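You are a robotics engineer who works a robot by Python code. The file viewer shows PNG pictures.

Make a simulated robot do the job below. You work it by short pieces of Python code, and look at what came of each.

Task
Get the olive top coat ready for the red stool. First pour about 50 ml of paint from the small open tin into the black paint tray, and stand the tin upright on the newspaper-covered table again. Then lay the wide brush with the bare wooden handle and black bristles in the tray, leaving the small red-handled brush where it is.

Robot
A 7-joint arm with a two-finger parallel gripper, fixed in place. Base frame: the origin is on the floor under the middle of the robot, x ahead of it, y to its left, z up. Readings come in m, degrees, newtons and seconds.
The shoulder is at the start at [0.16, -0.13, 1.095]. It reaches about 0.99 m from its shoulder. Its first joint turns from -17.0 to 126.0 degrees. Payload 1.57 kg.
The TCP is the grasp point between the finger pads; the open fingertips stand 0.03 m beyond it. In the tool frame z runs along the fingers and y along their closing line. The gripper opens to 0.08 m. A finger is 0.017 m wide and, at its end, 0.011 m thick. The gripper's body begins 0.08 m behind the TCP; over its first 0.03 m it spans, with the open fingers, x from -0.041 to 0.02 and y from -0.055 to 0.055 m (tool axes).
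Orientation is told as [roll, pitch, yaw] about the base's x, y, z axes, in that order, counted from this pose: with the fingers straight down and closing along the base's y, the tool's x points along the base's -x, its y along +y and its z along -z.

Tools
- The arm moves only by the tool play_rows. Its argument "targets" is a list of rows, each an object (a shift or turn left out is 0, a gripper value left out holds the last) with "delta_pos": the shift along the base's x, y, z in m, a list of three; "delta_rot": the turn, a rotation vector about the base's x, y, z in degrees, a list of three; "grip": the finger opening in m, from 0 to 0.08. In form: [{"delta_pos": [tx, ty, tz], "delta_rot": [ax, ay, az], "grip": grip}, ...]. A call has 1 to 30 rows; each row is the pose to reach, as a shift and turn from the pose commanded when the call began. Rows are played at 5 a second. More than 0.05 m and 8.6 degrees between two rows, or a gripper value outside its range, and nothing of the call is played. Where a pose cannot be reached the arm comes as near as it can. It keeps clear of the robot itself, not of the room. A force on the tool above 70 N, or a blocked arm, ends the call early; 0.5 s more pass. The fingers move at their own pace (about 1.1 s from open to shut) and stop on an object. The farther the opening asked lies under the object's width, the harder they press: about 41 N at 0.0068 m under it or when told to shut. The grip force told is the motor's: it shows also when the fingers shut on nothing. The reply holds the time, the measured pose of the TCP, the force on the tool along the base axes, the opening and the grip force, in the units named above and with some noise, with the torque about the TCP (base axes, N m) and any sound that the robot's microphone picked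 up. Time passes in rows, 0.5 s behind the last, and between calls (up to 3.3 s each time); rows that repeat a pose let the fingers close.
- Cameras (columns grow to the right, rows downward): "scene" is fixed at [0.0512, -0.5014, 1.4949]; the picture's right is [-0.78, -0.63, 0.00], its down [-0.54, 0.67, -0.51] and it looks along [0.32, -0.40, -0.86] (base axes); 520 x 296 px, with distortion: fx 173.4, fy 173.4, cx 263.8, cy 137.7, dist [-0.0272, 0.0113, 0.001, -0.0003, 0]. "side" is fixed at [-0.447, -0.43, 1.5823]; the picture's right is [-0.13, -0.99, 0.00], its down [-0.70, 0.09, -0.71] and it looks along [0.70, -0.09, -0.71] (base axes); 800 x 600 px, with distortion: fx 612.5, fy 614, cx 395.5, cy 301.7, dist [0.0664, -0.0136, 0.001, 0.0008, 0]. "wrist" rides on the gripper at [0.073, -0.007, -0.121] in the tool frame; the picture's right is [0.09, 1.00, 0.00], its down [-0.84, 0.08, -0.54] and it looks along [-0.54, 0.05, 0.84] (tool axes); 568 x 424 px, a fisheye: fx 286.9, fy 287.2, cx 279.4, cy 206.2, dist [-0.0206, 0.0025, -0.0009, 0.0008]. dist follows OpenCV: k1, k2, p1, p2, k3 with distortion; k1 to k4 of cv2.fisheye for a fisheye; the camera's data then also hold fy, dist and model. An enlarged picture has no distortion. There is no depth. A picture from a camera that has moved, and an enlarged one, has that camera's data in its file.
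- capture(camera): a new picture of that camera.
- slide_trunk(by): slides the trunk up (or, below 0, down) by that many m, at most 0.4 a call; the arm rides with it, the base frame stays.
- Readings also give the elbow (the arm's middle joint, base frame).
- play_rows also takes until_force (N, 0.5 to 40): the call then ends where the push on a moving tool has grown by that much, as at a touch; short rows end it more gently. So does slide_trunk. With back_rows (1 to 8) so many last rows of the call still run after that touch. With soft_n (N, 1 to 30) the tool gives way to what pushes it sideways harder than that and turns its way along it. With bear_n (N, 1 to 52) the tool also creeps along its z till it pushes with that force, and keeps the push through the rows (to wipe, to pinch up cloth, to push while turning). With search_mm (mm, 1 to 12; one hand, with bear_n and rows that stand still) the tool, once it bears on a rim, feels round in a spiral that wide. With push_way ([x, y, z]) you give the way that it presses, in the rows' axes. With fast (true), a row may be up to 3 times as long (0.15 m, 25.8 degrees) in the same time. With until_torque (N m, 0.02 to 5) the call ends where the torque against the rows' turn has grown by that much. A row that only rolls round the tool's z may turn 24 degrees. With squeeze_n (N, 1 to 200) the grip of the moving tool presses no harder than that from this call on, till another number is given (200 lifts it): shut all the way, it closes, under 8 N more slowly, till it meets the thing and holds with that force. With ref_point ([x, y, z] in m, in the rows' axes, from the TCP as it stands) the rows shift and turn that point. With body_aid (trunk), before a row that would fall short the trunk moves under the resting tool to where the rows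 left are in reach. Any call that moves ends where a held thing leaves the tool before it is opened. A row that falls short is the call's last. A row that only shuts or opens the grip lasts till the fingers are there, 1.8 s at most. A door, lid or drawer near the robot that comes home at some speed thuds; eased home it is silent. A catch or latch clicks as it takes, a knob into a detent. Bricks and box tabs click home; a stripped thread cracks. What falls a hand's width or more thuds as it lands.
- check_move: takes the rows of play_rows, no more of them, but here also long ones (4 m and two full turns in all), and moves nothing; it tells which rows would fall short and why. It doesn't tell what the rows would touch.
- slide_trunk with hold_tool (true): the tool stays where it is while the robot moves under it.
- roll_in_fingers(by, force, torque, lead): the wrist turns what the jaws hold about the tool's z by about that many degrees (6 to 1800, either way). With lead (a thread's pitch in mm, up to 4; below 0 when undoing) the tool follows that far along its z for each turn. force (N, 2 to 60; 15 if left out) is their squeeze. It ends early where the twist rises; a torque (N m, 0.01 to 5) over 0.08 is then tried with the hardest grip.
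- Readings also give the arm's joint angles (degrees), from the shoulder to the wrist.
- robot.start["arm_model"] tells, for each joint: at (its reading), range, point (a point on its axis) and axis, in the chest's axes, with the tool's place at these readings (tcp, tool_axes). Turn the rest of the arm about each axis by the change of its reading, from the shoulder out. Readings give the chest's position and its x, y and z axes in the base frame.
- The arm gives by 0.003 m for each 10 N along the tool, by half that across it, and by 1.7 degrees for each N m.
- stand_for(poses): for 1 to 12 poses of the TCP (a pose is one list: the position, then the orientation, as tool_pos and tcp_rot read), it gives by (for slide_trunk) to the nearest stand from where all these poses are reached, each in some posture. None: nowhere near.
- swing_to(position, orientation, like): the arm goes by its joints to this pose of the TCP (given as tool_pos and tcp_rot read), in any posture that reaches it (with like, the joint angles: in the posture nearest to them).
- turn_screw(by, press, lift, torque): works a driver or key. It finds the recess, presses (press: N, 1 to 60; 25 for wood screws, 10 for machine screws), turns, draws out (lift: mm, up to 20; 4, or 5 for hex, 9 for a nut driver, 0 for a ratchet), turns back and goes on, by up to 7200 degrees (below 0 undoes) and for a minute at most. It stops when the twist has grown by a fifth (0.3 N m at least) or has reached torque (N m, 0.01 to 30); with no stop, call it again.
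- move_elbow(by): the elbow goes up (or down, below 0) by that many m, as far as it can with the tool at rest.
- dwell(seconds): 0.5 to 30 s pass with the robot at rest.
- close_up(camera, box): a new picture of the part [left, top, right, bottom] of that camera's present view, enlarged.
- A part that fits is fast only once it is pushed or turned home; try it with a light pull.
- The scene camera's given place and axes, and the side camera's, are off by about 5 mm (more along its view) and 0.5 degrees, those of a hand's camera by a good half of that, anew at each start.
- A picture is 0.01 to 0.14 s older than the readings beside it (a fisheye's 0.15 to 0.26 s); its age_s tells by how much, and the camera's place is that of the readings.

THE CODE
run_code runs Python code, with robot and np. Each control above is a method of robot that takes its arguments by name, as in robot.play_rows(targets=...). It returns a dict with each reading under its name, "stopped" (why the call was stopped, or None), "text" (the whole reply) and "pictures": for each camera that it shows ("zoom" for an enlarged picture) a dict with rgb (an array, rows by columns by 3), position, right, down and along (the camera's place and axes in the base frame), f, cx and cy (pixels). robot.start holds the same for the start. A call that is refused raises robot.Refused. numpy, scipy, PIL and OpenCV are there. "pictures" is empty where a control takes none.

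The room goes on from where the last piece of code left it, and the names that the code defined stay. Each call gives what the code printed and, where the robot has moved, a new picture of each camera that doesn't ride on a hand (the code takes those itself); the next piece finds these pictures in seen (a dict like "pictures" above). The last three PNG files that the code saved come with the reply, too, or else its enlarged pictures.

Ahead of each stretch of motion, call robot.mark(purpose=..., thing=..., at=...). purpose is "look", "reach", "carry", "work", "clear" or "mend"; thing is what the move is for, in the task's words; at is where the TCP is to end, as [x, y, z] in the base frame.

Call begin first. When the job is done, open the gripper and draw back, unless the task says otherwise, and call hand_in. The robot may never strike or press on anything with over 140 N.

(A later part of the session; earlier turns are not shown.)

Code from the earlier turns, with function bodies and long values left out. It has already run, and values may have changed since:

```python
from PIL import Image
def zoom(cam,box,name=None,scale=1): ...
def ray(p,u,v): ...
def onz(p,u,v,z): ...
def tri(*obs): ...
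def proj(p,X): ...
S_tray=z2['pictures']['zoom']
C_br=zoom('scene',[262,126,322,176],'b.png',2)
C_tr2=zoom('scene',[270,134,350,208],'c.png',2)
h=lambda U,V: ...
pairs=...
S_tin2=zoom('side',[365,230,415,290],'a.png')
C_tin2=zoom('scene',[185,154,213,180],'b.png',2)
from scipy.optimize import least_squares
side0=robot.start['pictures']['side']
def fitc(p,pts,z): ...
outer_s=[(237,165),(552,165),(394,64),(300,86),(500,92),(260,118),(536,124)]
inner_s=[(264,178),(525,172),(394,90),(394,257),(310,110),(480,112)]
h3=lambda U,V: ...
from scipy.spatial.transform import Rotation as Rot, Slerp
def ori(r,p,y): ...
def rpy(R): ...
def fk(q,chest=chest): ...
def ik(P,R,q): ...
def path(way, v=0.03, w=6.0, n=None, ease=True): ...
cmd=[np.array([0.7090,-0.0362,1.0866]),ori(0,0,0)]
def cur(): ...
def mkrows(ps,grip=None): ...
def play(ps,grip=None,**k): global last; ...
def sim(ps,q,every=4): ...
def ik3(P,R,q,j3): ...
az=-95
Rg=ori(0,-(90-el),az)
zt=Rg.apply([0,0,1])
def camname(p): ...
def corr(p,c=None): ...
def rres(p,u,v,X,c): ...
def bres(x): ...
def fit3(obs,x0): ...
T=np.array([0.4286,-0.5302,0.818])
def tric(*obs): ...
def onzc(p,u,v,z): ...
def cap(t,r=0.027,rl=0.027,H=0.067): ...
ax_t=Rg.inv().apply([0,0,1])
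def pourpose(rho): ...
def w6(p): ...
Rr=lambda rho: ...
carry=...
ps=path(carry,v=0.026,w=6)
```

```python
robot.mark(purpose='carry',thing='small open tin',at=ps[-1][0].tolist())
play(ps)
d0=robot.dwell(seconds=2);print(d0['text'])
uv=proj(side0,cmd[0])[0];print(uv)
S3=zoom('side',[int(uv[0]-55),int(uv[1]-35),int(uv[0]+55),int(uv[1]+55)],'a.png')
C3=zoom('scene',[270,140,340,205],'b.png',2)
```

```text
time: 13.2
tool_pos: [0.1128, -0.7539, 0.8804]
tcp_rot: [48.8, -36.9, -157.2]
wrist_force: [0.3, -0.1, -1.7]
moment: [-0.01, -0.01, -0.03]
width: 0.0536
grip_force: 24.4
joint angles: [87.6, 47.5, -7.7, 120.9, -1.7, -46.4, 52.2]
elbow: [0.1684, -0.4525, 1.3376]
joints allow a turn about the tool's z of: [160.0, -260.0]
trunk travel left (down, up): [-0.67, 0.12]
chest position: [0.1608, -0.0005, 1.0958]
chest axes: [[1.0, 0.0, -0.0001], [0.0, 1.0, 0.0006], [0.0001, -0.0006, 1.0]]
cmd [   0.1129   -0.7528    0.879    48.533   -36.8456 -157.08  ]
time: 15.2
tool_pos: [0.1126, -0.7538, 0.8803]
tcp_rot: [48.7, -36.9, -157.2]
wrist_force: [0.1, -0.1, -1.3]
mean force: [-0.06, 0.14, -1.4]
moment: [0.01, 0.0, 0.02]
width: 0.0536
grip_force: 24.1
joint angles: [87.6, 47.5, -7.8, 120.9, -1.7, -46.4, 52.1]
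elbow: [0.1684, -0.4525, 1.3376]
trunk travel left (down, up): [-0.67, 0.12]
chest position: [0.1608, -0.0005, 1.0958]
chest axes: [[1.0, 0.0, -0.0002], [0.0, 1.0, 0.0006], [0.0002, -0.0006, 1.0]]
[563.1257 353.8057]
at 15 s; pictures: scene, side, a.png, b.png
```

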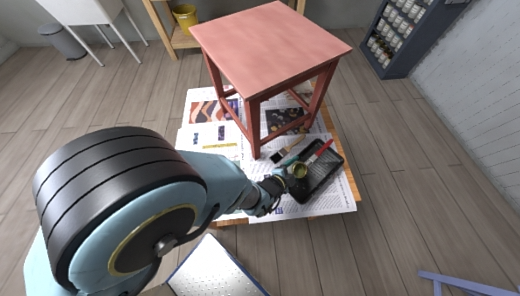

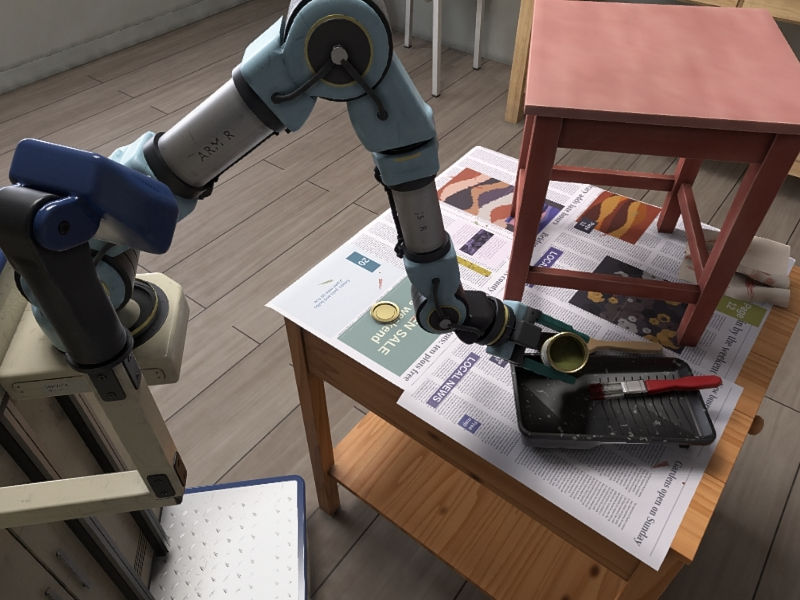

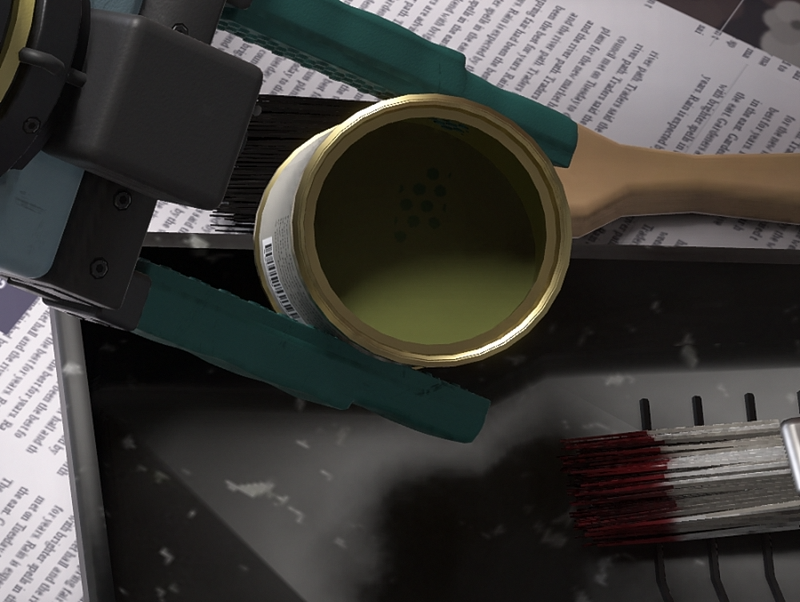

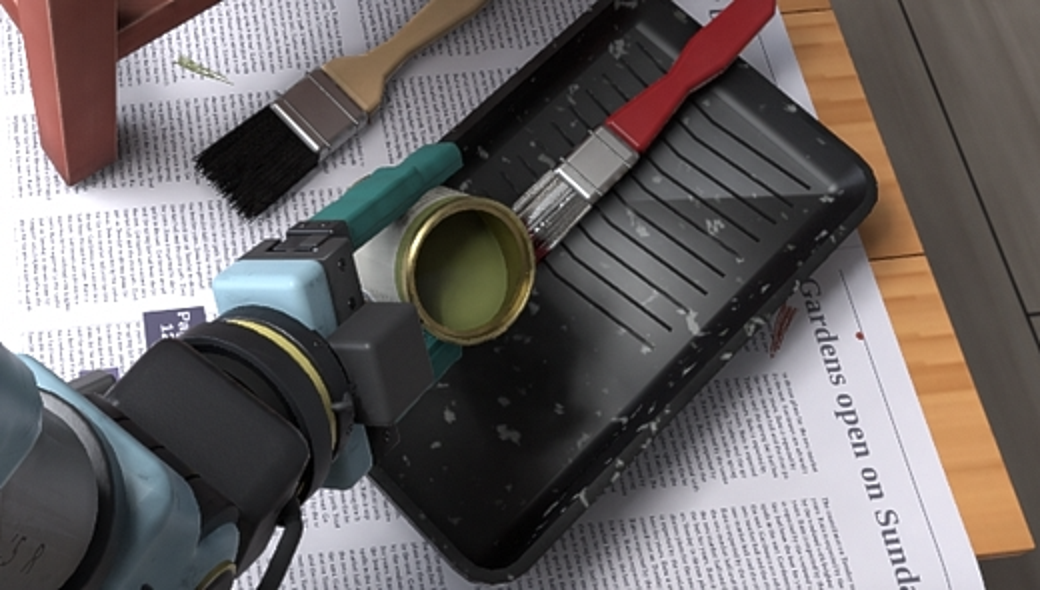

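```python
robot.mark(purpose='work',thing='pour paint from the tin into the black tray',at=pourpose(80)[0].tolist())
pose3=(np.array(d0['tool_pos']),ori(*d0['tcp_rot']))
play([pourpose(x) for x in (47,51,55,59,62,64.5,67,69,71,72.5,74,75)])
def bright(p,name,s=1,g=0.55):
    im=Image.fromarray((255*(p['rgb']/255.)**g).astype(np.uint8))
    if s!=1: im=im.resize((im.width*s,im.height*s),Image.BICUBIC)
    im.save(name)
S4=zoom('side',[510,335,620,430]);bright(S4,'a.png',1,0.7)
C4=zoom('scene',[280,155,330,200]);bright(C4,'b.png',2,0.7)
```

```text
time: 17.9
tool_pos: [0.1104, -0.7613, 0.8683]
tcp_rot: [57.1, -12.8, -176.8]
wrist_force: [-0.5, 0.4, -1.4]
moment: [0.0, -0.01, 0.0]
width: 0.0536
grip_force: 24.5
joint angles: [96.8, 49.1, 2.8, 119.1, 1.5, -46.2, 71.9]
elbow: [0.1203, -0.4603, 1.3298]
joints allow a turn about the tool's z of: [130.0, -280.0]
trunk travel left (down, up): [-0.67, 0.12]
chest position: [0.1608, -0.0005, 1.0958]
chest axes: [[1.0, 0.0, -0.0001], [0.0, 1.0, 0.0006], [0.0001, -0.0006, 1.0]]
cmd [   0.1096   -0.7593    0.8678   57.1007  -12.6791 -176.9185]
at 18 s; pictures: scene, side, a.png, b.png
```

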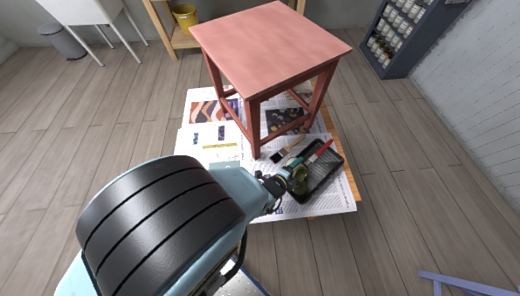

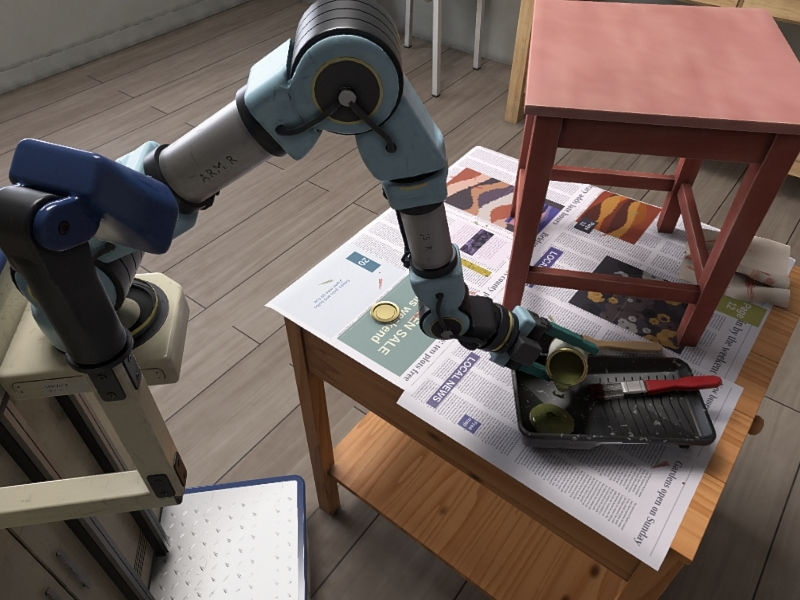

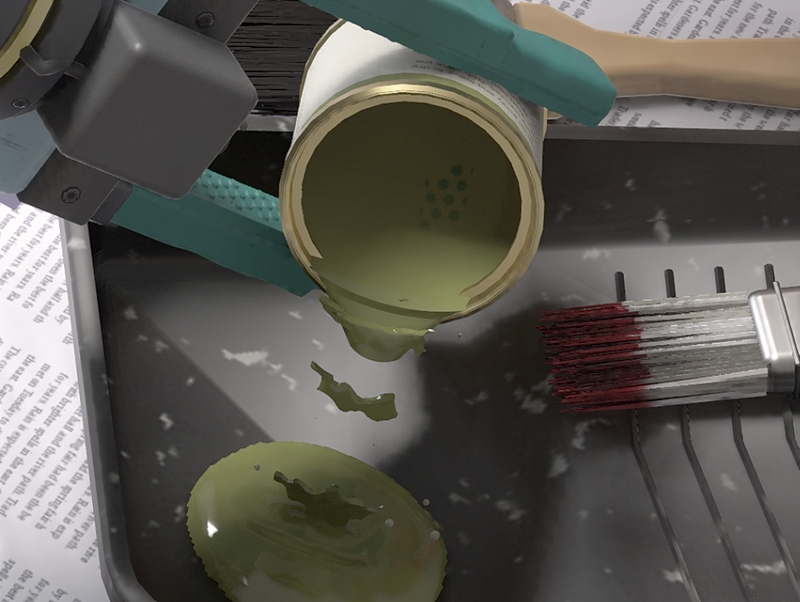

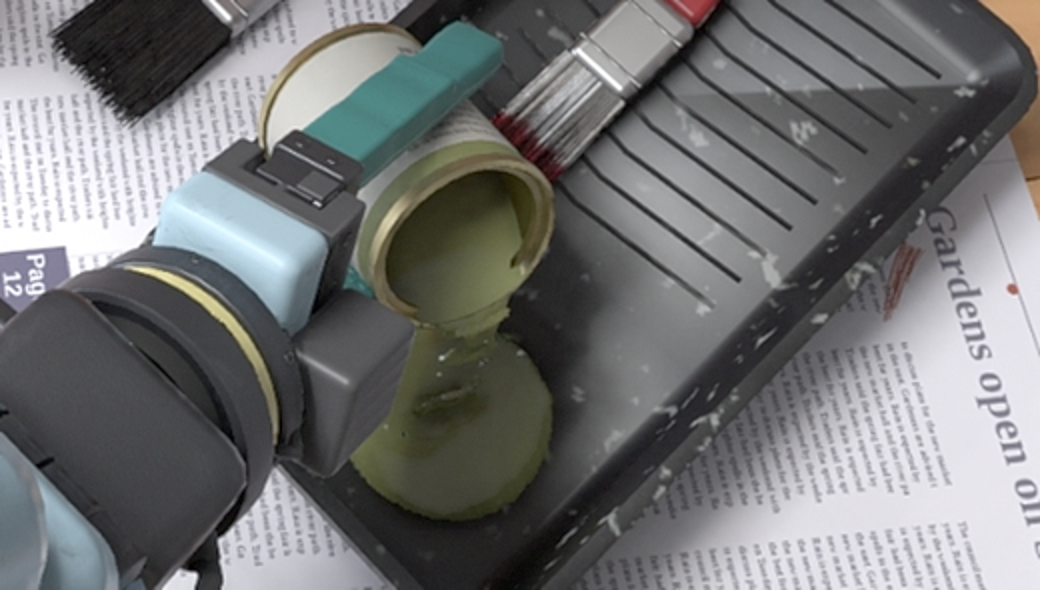

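```python
S5=zoom('side',[535,340,600,400]);bright(S5,'a.png',1,0.6)
C5=zoom('scene',[290,163,312,185]);bright(C5,'b.png',2,0.6)
S5b=zoom('side',[500,335,640,455]);bright(S5b,'c.png',1,0.7)
print(onzc(C4,*h(452,420),0.785))
```

```text
[ 0.061 -0.737  0.785]
at 22 s; pictures: a.png, b.png, c.png
```

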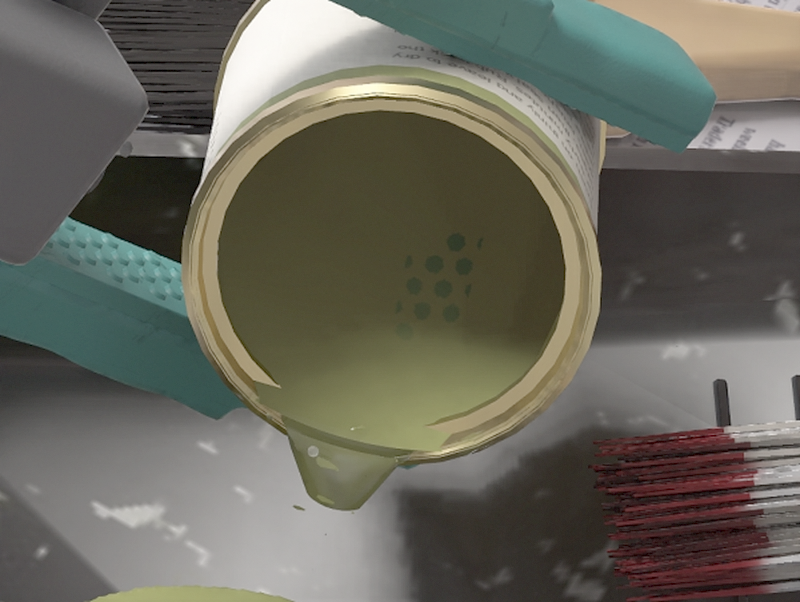

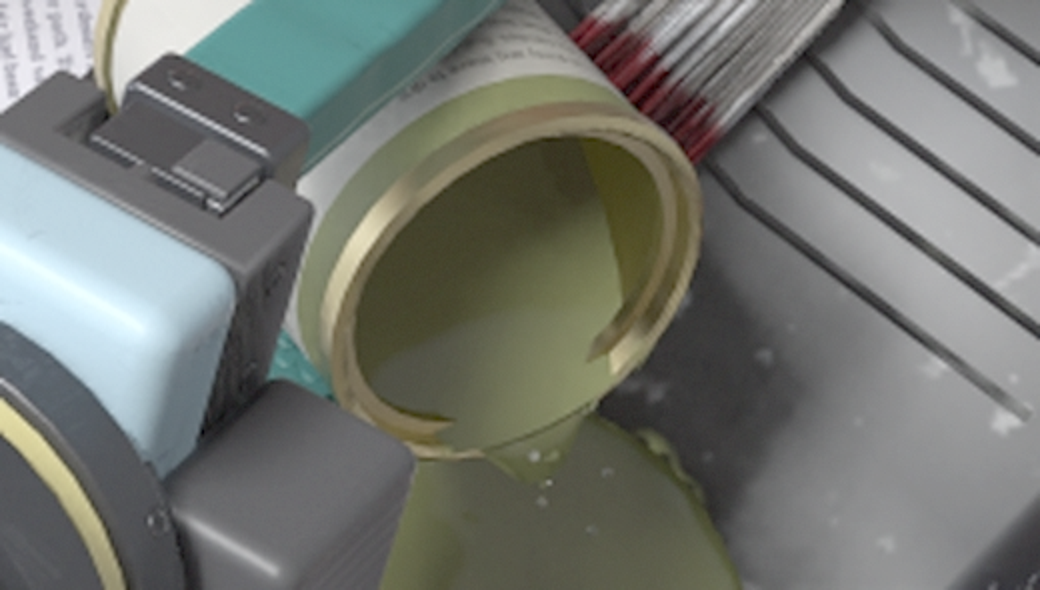

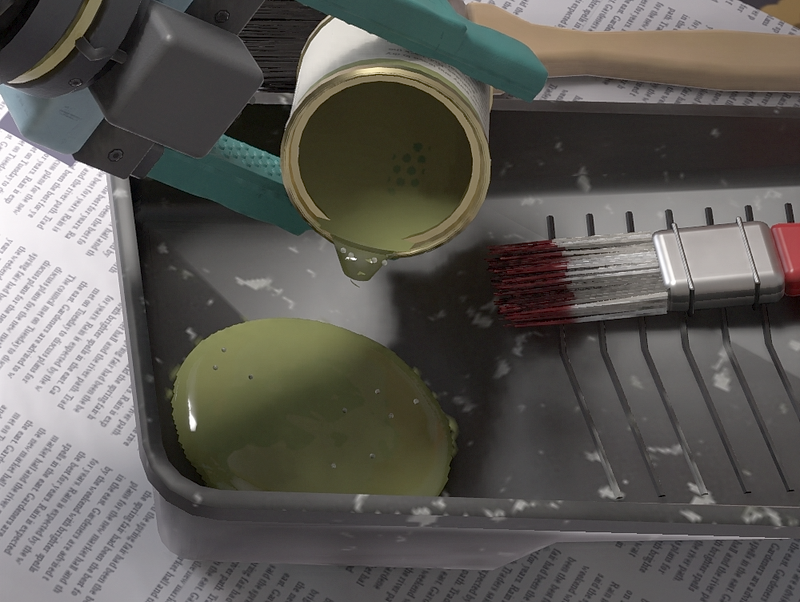

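```python
def onplane(p,u,v,X,n):
    o,d=ray(corr(p),u,v);return o+d*((X-o)@n)/(d@n)
# recess of inner ring from the upright picture
for z in (0.8505,0.849,0.848,0.847): print(z,fitc(corr(S_tin2),inner_s[:3]+inner_s[4:],z),fitc(corr(S_tin2),outer_s,z))
Pm,Rm=np.array(last['tool_pos']),ori(*last['tcp_rot'])
ax_m=ori(-0.3,-57.9,-94.6).inv().apply([0,0,1])
a=Rm.apply(ax_m);tilt=np.degrees(np.arccos(a[2]));print('tilt',tilt)
dn=np.array([0,0,-1.])+a*a[2];dn/=np.linalg.norm(dn);sd=np.cross(a,dn)
X=Pm+0.031*a
to2=lambda p,u,v:(lambda Y:np.array([(Y-X)@dn,(Y-X)@sd]))(onplane(p,u,v,X,a))
def circ(P):
    r=least_squares(lambda q:np.linalg.norm(P-q[:2],axis=1)-q[2],[0,0,0.025],x_scale=.001);return r.x,np.abs(r.fun).max()
ci=circ(np.array([to2(S5,*q) for q in [(218,260),(240,182),(300,129),(385,110),(470,127),(540,185),(566,270),(545,345),(490,400),(428,425),(281,387),(232,328)]]));print(ci)
co=circ(np.array([to2(S5,*q) for q in [(182,265),(602,280),(500,441),(570,377),(215,367),(380,82)]]));print(co)
for q in [(281,387),(428,425),(256,380),(441,447),(290,428),(395,456)]: print(q,to2(S5,*q)-ci[0][:2])
cc=circ(np.array([to2(C5,*h(*q)) for q in [(355,330),(385,245),(460,170),(565,137),(640,165),(660,225),(630,305),(588,360),(455,420),(385,400)]]));print(cc)
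for q in [(588,360),(455,421)]: print(q,to2(C5,*h(*q))-cc[0][:2])
print(tric((S5,428,425),(C5,*h(588,360))),tric((S5,281,387),(C5,*h(455,421))),X)
```

```text
0.8505 (array([ 0.4266, -0.5298,  0.0241]), np.float64(0.00024449088966916124)) (array([ 0.4292, -0.5303,  0.029 ]), np.float64(0.00043201998587738197))
0.849 (array([ 0.4284, -0.53  ,  0.0242]), np.float64(0.0002449922960235419)) (array([ 0.431 , -0.5305,  0.029 ]), np.float64(0.0004329059801936805))
0.848 (array([ 0.4296, -0.5302,  0.0242]), np.float64(0.0002453265669196264)) (array([ 0.4322, -0.5306,  0.0291]), np.float64(0.0004334966431098347))
0.847 (array([ 0.4308, -0.5303,  0.0242]), np.float64(0.0002456608377893743)) (array([ 0.4334, -0.5307,  0.0291]), np.float64(0.0004340873060021469))
tilt 62.16895775046909
(array([-0.0004, -0.0006,  0.0245]), np.float64(0.0003942429857985083))
(array([ 0.0004, -0.0005,  0.0294]), np.float64(0.00023191820274941904))
(281, 387) [ 0.0224 -0.0104]
(428, 425) [0.0221 0.0109]
(256, 380) [ 0.0223 -0.0141]
(441, 447) [0.0249 0.0135]
(290, 428) [ 0.0282 -0.0077]
(395, 456) [0.0282 0.0076]
(array([ 0.0011, -0.0001,  0.024 ]), np.float64(0.00045129876330709737))
(588, 360) [0.0219 0.0109]
(455, 421) [ 0.0221 -0.0105]
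(array([ 0.0714, -0.7527,  0.8648]), [0.0001, 0.0001]) (array([ 0.0811, -0.7337,  0.8645]), [0.0001, 0.0001]) [ 0.086  -0.7488  0.8828]
at 22 s; pictures: none, as the robot has not moved
```

```python
for r_,H_ in ((0.0272,0.066),(0.0265,0.064),(0.0278,0.067)):
    V0=np.pi*r_**2*(H_-0.0277)*1e6
    out=[]
    for rho in (75,80,84,86,87,88,89,90,92):
        t=np.degrees(np.arccos(Rr(rho).apply(ax_t)[2]))
        out.append((rho,round(float(V0-cap(t,r_,0.022,H_)),1)))
    print(round(V0,1),out)
```

```text
89.0 [(75, 27.4), (80, 37.0), (84, 44.1), (86, 47.5), (87, 49.2), (88, 50.8), (89, 52.4), (90, 54.0), (92, 57.0)]
80.1 [(75, 25.4), (80, 34.1), (84, 40.7), (86, 43.8), (87, 45.3), (88, 46.7), (89, 48.2), (90, 49.6), (92, 52.4)]
95.4 [(75, 28.9), (80, 39.0), (84, 46.5), (86, 50.1), (87, 51.9), (88, 53.6), (89, 55.3), (90, 56.9), (92, 60.2)]
at 22 s; pictures: none, as the robot has not moved
```

```python
robot.mark(purpose='work',thing='pour paint from the tin into the black tray',at=pourpose(86.5)[0].tolist())
play([pourpose(x) for x in (76.2,78,79.8,81.6,83.2,84.6,85.7,86.5)])
```

```text
time: 23.8
tool_pos: [0.1062, -0.7616, 0.8661]
tcp_rot: [58.0, -3.1, 177.0]
wrist_force: [0.4, -0.5, -0.5]
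moment: [-0.01, 0.05, -0.02]
width: 0.0536
grip_force: 24.2
joint angles: [100.5, 49.7, 6.8, 118.9, 2.7, -46.5, 79.5]
elbow: [0.1042, -0.4586, 1.3262]
joints allow a turn about the tool's z of: [120.0, -290.0]
trunk travel left (down, up): [-0.67, 0.12]
chest position: [0.1607, -0.0005, 1.0958]
chest axes: [[1.0, 0.0, -0.0001], [0.0, 1.0, 0.0006], [0.0001, -0.0006, 1.0]]
cmd [  0.1062  -0.761    0.866   57.9519  -2.9676 176.8564]
at 24 s; pictures: scene, side
```

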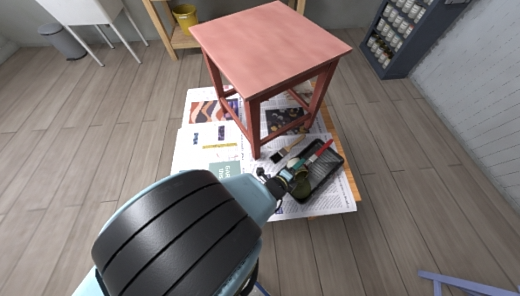

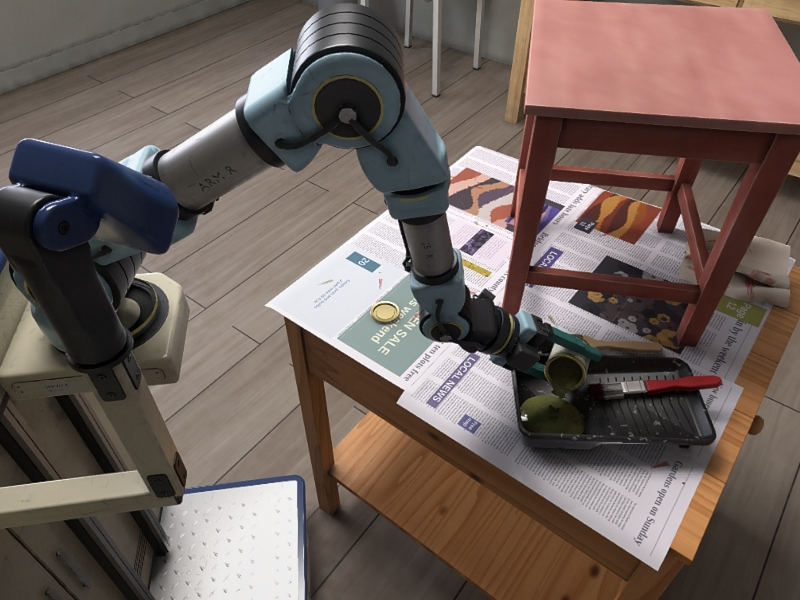

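```python
S6=zoom('side',[535,342,600,402]);bright(S6,'a.png',1,0.6)
C6=zoom('scene',[290,163,312,185]);bright(C6,'b.png',2,0.6)
S6b=zoom('side',[500,335,640,455]);bright(S6b,'c.png',1,0.7)
```

```text
at 28 s; pictures: a.png, b.png, c.png
```

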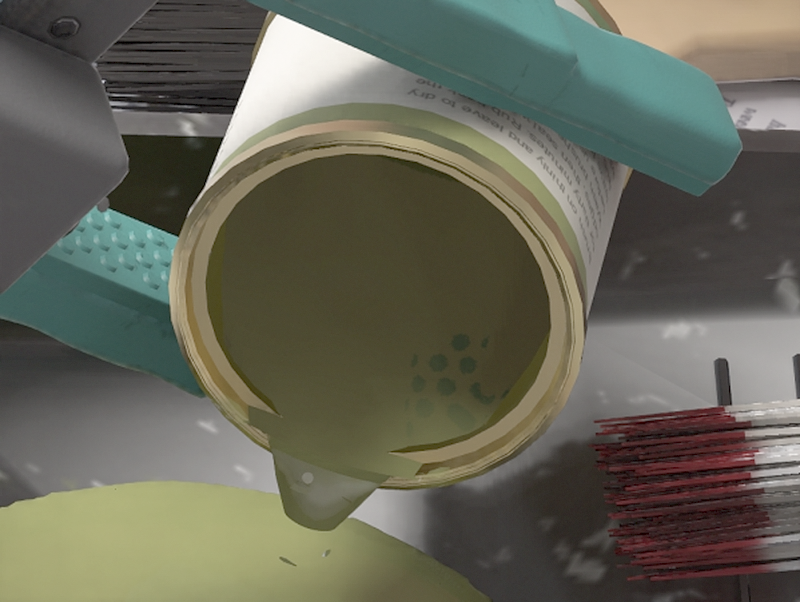

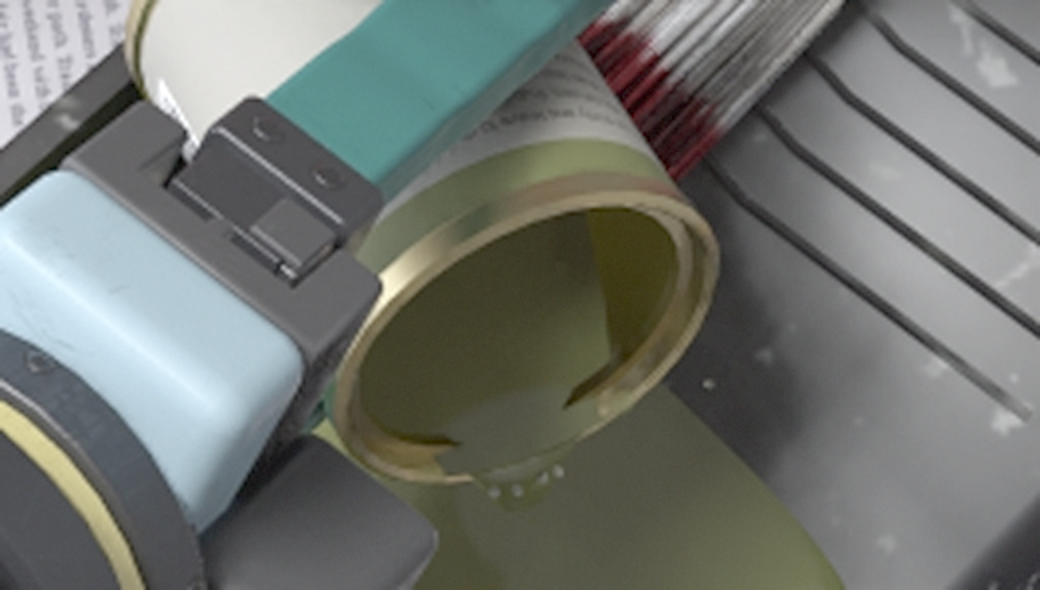

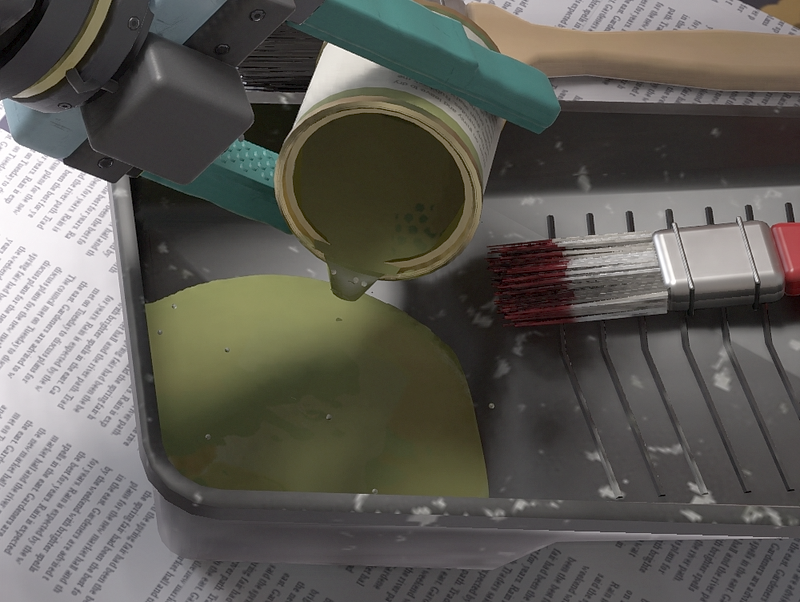

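```python
robot.mark(purpose='work',thing='end the pour: tip the tin back',at=pourpose(45)[0].tolist())
play([pourpose(x) for x in (83,76,68,60,53,48,45)])
d1=robot.dwell(seconds=2);print(d1['text'])
S7=zoom('side',[530,325,595,385]);bright(S7,'a.png',1,0.5)
C7=zoom('scene',[290,160,312,182]);bright(C7,'b.png',2,0.5)
```

```text
time: 29.4
tool_pos: [0.1118, -0.7513, 0.8794]
tcp_rot: [48.5, -36.7, -156.9]
wrist_force: [-0.4, -0.3, -0.8]
moment: [0.03, -0.01, 0.01]
width: 0.0532
grip_force: 23.9
joint angles: [88.0, 47.4, -7.5, 121.1, -1.8, -46.2, 51.9]
elbow: [0.167, -0.453, 1.3423]
joints allow a turn about the tool's z of: [160.0, -260.0]
trunk travel left (down, up): [-0.67, 0.12]
chest position: [0.1607, -0.0005, 1.0958]
chest axes: [[1.0, 0.0, -0.0001], [0.0, 1.0, 0.0006], [0.0001, -0.0006, 1.0]]
cmd [   0.1129   -0.7528    0.879    48.533   -36.8456 -157.08  ]
time: 31.4
tool_pos: [0.1117, -0.7514, 0.8796]
tcp_rot: [48.4, -36.8, -157.1]
wrist_force: [-0.5, 0.3, -1.0]
mean force: [-0.02, -0.14, -0.64]
moment: [0.01, -0.02, 0.01]
width: 0.0532
grip_force: 23.9
joint angles: [87.9, 47.4, -7.5, 121.1, -1.6, -46.2, 51.9]
elbow: [0.1684, -0.4532, 1.3401]
trunk travel left (down, up): [-0.67, 0.12]
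chest position: [0.1608, -0.0005, 1.0958]
chest axes: [[1.0, 0.0, -0.0002], [0.0, 1.0, 0.0006], [0.0002, -0.0006, 1.0]]
at 31 s; pictures: scene, side, a.png, b.png
```

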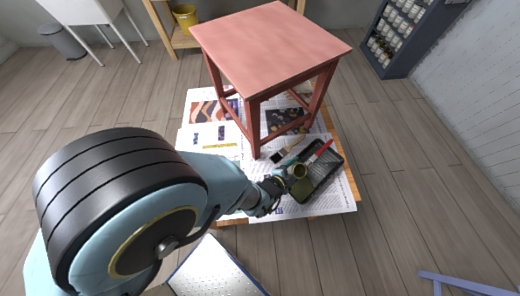

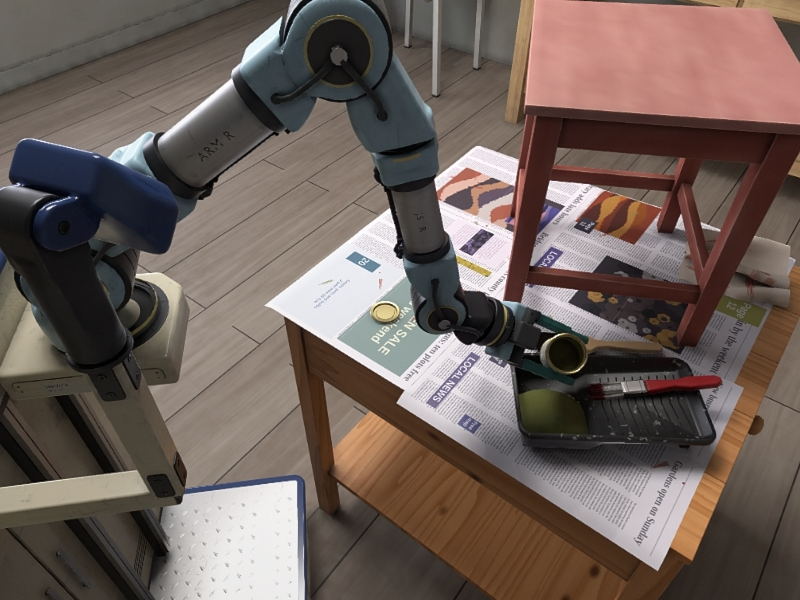

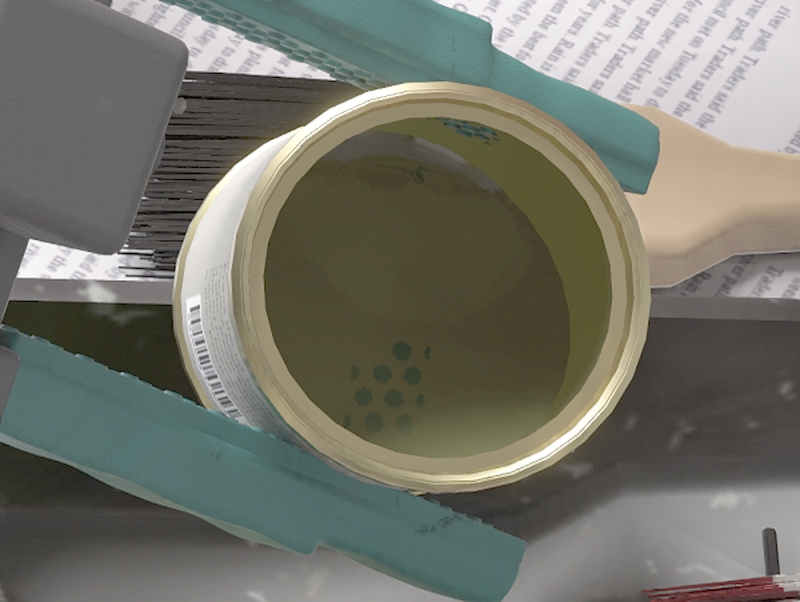

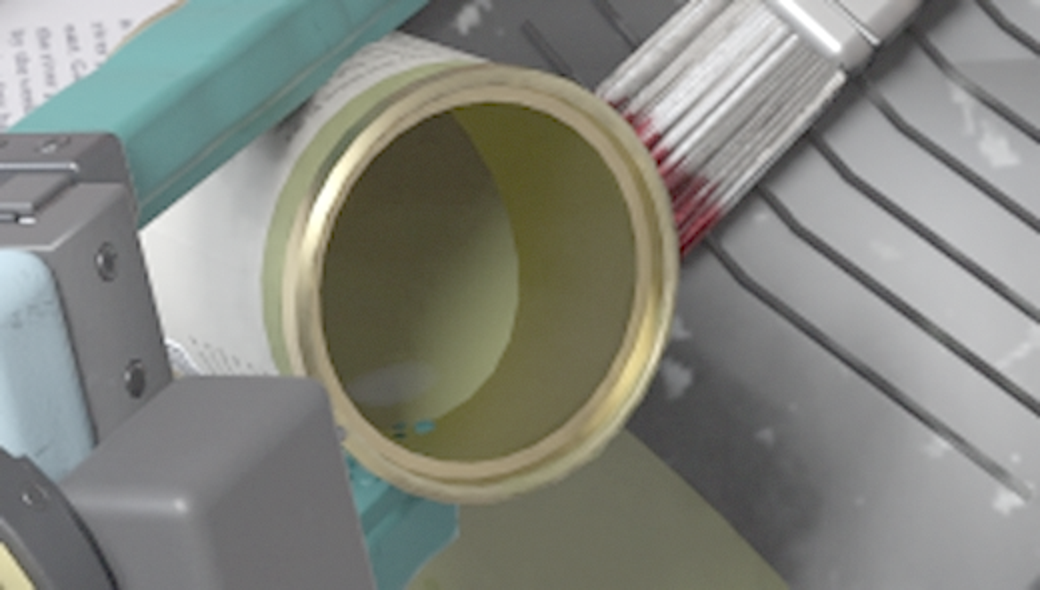

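```python
Pm,Rm=np.array(d1['tool_pos']),ori(*d1['tcp_rot'])
a=Rm.apply(ax_m);tilt=np.degrees(np.arccos(a[2]));dn=np.array([0,0,-1.])+a*a[2];dn/=np.linalg.norm(dn);sd=np.cross(a,dn)
X=Pm+0.031*a
cc=circ(np.array([to2(C7,*h(*q)) for q in [(319,285),(360,170),(490,101),(590,145),(637,260),(590,400),(475,463),(370,420)]]));print(tilt,cc)
Xc=X+cc[0][0]*dn+cc[0][1]*sd
rr=0.0272
for q in [(453,112),(492,170),(515,240),(517,315),(490,380),(450,415)]:
    o,d=ray(corr(C7),*h(*q));o=o-Xc
    op=o-a*(o@a);dp=d-a*(d@a);t=max(np.roots([dp@dp,2*op@dp,op@op-rr*rr]).real)
    Y=o+t*d;dep=-Y[2]/a[2];print(q,round(dep,4),'poured',round(np.pi*rr*rr*(dep-0.0277)*1e6,1))
W3=zoom('wrist',[150,60,410,300],'a.png',2)
```

```text
37.974778521557134 (array([-0.0001,  0.0007,  0.0242]), np.float64(0.0003968698815367336))
(453, 112) 0.0474 poured 45.7
(492, 170) 0.0469 poured 44.7
(515, 240) 0.0473 poured 45.6
(517, 315) 0.047 poured 44.9
(490, 380) 0.0467 poured 44.1
(450, 415) 0.0464 poured 43.4
at 31 s; pictures: a.png
```

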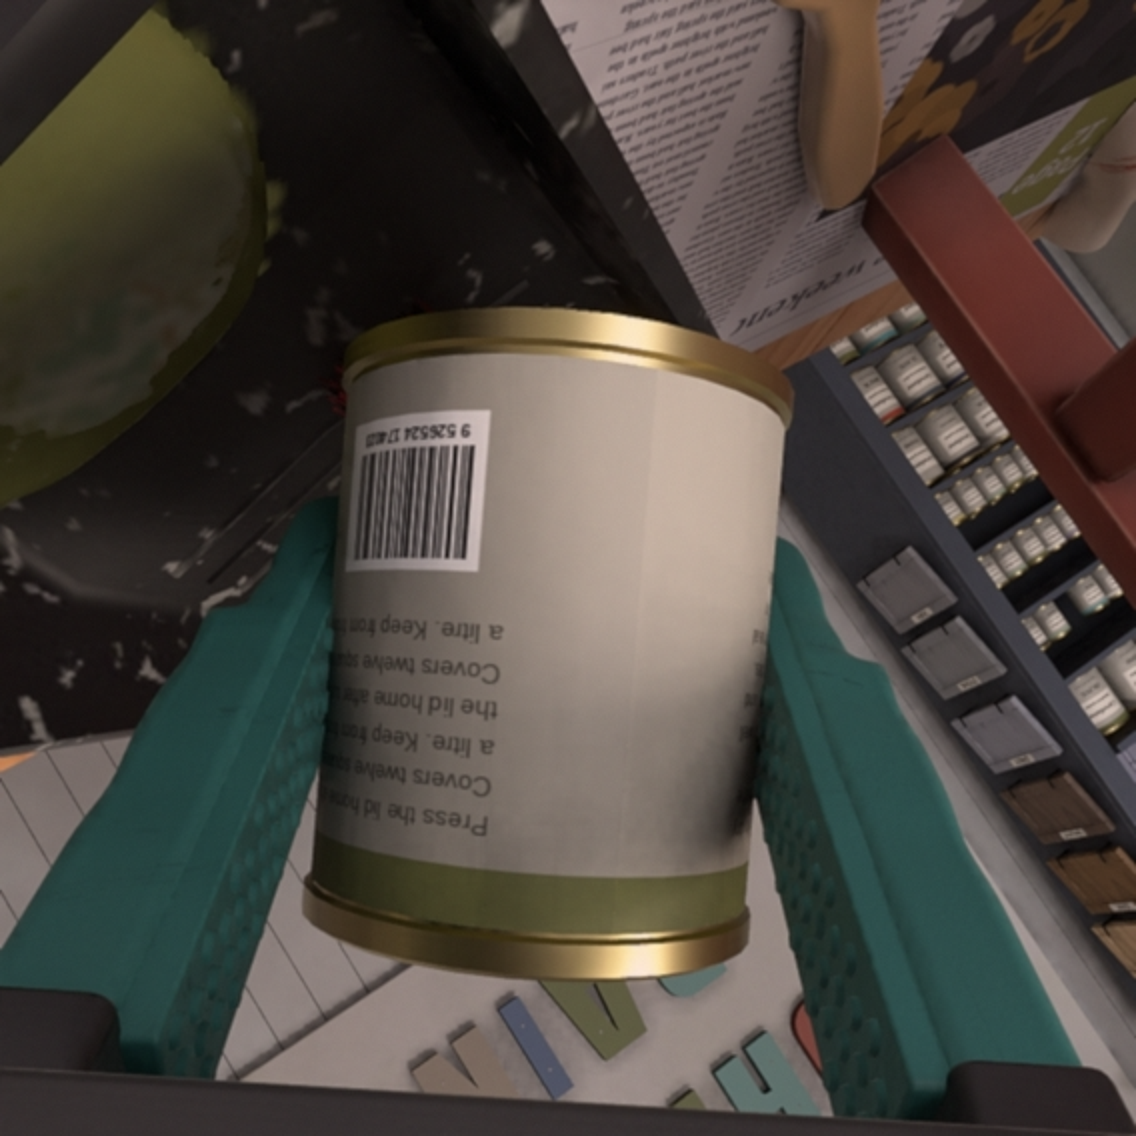

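```python
def frame(P,rp):
    a=ori(*rp).apply(ax_m);return np.array(P)+0.031*a,a
def centre(p,pts,X,a):
    e1=np.cross(a,[0,1.,0]);e1/=np.linalg.norm(e1);e2=np.cross(a,e1)
    P=np.array([[(onplane(p,u,v,X,a)-X)@e for e in (e1,e2)] for u,v in pts]);c,_=circ(P)
    return X+c[0]*e1+c[1]*e2,c[2]
def depths(p,ring,line,X,a,rr):
    Xc,r0=centre(p,ring,X,a);out=[]
    for u,v in line:
        o,d=ray(corr(p),u,v);o=o-Xc
        op=o-a*(o@a);dp=d-a*(d@a);t=max(np.roots([dp@dp,2*op@dp,op@op-rr*rr]).real)
        out.append(-(o+t*d)[2]/a[2])
    return np.array(out)*1000
H=lambda L:[h(*q) for q in L]
up=(np.array([0.4286,-0.5302,0.849]),np.array([0,0,1.]))
f5=frame([0.1104,-0.7613,0.8683],[57.1,-12.8,-176.8]);f6=frame([0.1062,-0.7616,0.8661],[58,-3.1,177]);f7=frame(d1['tool_pos'],d1['tcp_rot']);f3=frame(d0['tool_pos'],d0['tcp_rot'])
sets={'S0':(S_tin2,inner_s[:3]+inner_s[4:],[(300,219),(345,201),(400,195),(450,201),(497,223)],*up),
'C0':(C_tin2,H([(327,280),(485,122),(604,215),(425,380),(380,165),(550,331)]),H([(368,310),(400,235),(485,180),(540,170),(590,178)]),*up),
'S3':(S3,[(314,226),(425,117),(547,230),(440,344),(345,150),(515,310),(350,312)],[(490,163),(523,210),(536,255)],*f3),
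'C5':(C5,H([(355,330),(385,245),(460,170),(565,137),(640,165),(660,225),(630,305),(588,360),(455,420),(385,400)]),H([(580,140),(603,210),(618,290)]),*f5),
'C6':(C6,H([(357,390),(385,325),(470,248),(610,206),(665,222),(677,260),(640,340),(565,408),(460,444),(385,432)]),H([(587,212),(602,290),(612,365)]),*f6),
'C7':(C7,H([(319,285),(360,170),(490,101),(590,145),(637,260),(590,400),(475,463),(370,420)]),H([(453,112),(492,170),(515,240),(517,315),(490,380),(450,415)]),*f7),
'S7':(S7,[(264,280),(430,116),(612,290),(445,457),(315,163),(560,163),(560,410),(315,405)],[(510,200),(548,255),(569,320),(562,390)],*f7)}
print('expected C5',22.1*np.tan(np.arccos(f5[1][2])),'C6',22.9*np.tan(np.arccos(f6[1][2])))
for rr in (0.0265,0.0272,0.028):
    print(rr)
    for k,s in sets.items(): print('  ',k,depths(*s,rr).round(1))
```

```text
expected C5 41.86138969099236 C6 66.71962633582126
0.0265
   S0 [27.4 27.5 27.5 27.2 27.4]
   C0 [26.7 25.6 27.3 27.7 27.9]
   S3 [25.1 25.7 22.3]
   C5 [36.6 38.1 39.3]
   C6 [61.3 63.1 63.1]
   C7 [45.1 45.2 45.8 45.6 45.  44.4]
   S7 [46.5 47.2 44.6 40.1]
0.0272
   S0 [28.2 28.1 28.1 27.9 28.3]
   C0 [28.3 26.8 28.6 29.2 30.4]
   S3 [28.8 29.2 26.1]
   C5 [39.3 40.3 41.2]
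   C6 [64.3 65.7 65.5]
   C7 [47.4 46.9 47.3 47.  46.7 46.4]
   S7 [50.2 50.7 48.3 45. ]
0.028
   S0 [29.1 28.8 28.8 28.6 29.2]
   C0 [30.2 28.2 30.  31.  33.1]
   S3 [33.  33.1 30.4]
   C5 [42.2 42.8 43.4]
   C6 [67.6 68.6 68.3]
   C7 [49.9 48.9 49.  48.7 48.5 48.6]
   S7 [54.5 54.8 52.6 50.5]
at 31 s; pictures: none, as the robot has not moved
```

```python
Tb=T+[0,0,-0.0005]
back=[cur(),w6(([0.112,-0.745,0.893],Rr(18))),w6(([0.15,-0.685,0.897],Rg)),w6(([0.25,-0.612,0.895],Rg)),w6(([0.38,-0.56,0.88],Rg)),w6(([0.4275,-0.531,0.845],Rg)),w6((T+[0,0,0.004],Rg))]
ps=path(back,v=0.028,w=6.5)+[(T+[0,0,0.001],Rg),(Tb,Rg)]
robot.mark(purpose='carry',thing='small open tin',at=Tb.tolist())
play(ps)
S8=zoom('side',[320,205,440,305],'a.png')
```

```text
time: 36.5
tool_pos: [0.4298, -0.5293, 0.8184]
tcp_rot: [0.3, -57.8, -95.2]
wrist_force: [0.3, -0.3, -1.3]
moment: [0.01, -0.02, -0.02]
width: 0.0532
grip_force: 24.0
joint angles: [28.2, 55.0, -8.7, 131.3, 55.4, -54.9, 10.8]
elbow: [0.4677, -0.3051, 1.2957]
joints allow a turn about the tool's z of: [220.0, -260.0]
trunk travel left (down, up): [-0.67, 0.12]
chest position: [0.1612, -0.0001, 1.0957]
chest axes: [[1.0, 0.0001, -0.0005], [-0.0001, 1.0, 0.0002], [0.0005, -0.0002, 1.0]]
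cmd [  0.4286  -0.5302   0.8175  -0.     -58.     -95.    ]
at 37 s; pictures: scene, side, a.png
```

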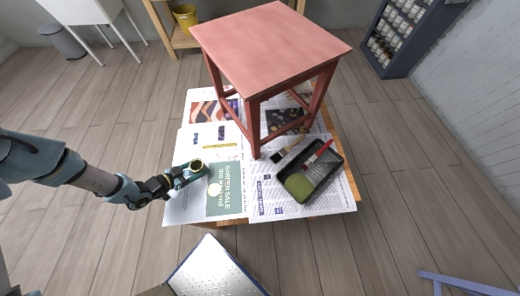

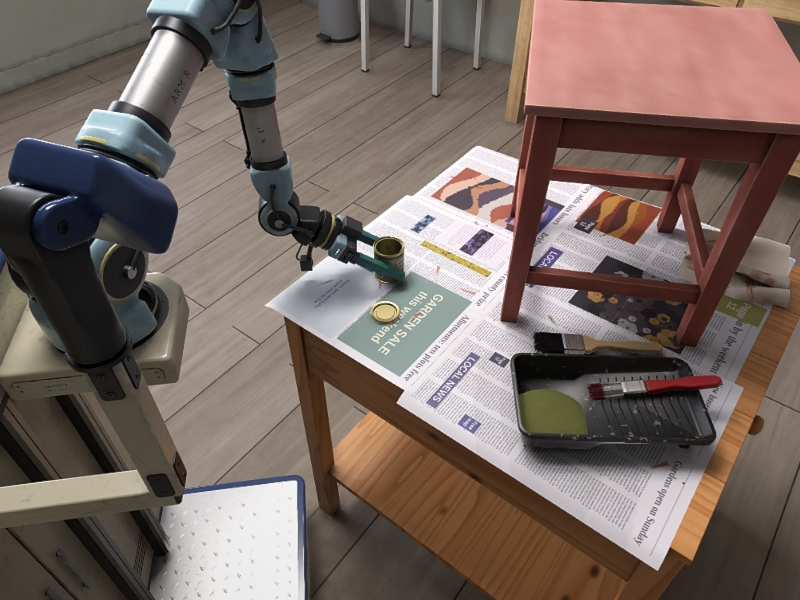

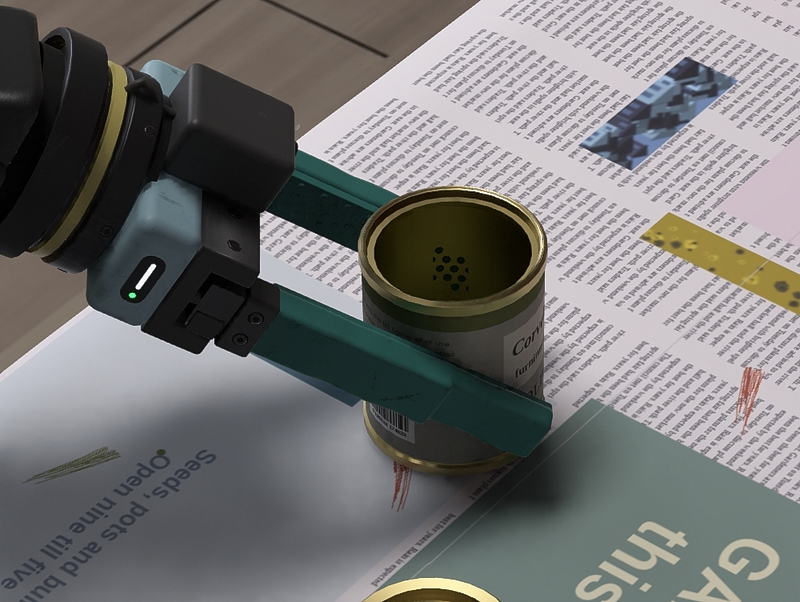

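```python
C8=zoom('scene',[185,154,213,180]);bright(C8,'a.png',2,0.55)
SB=zoom('side',[560,315,670,375]);bright(SB,'b.png',1,0.7)
CB=zoom('scene',[268,132,310,166]);bright(CB,'c.png',2,0.8)
```

```text
at 37 s; pictures: a.png, b.png, c.png
```

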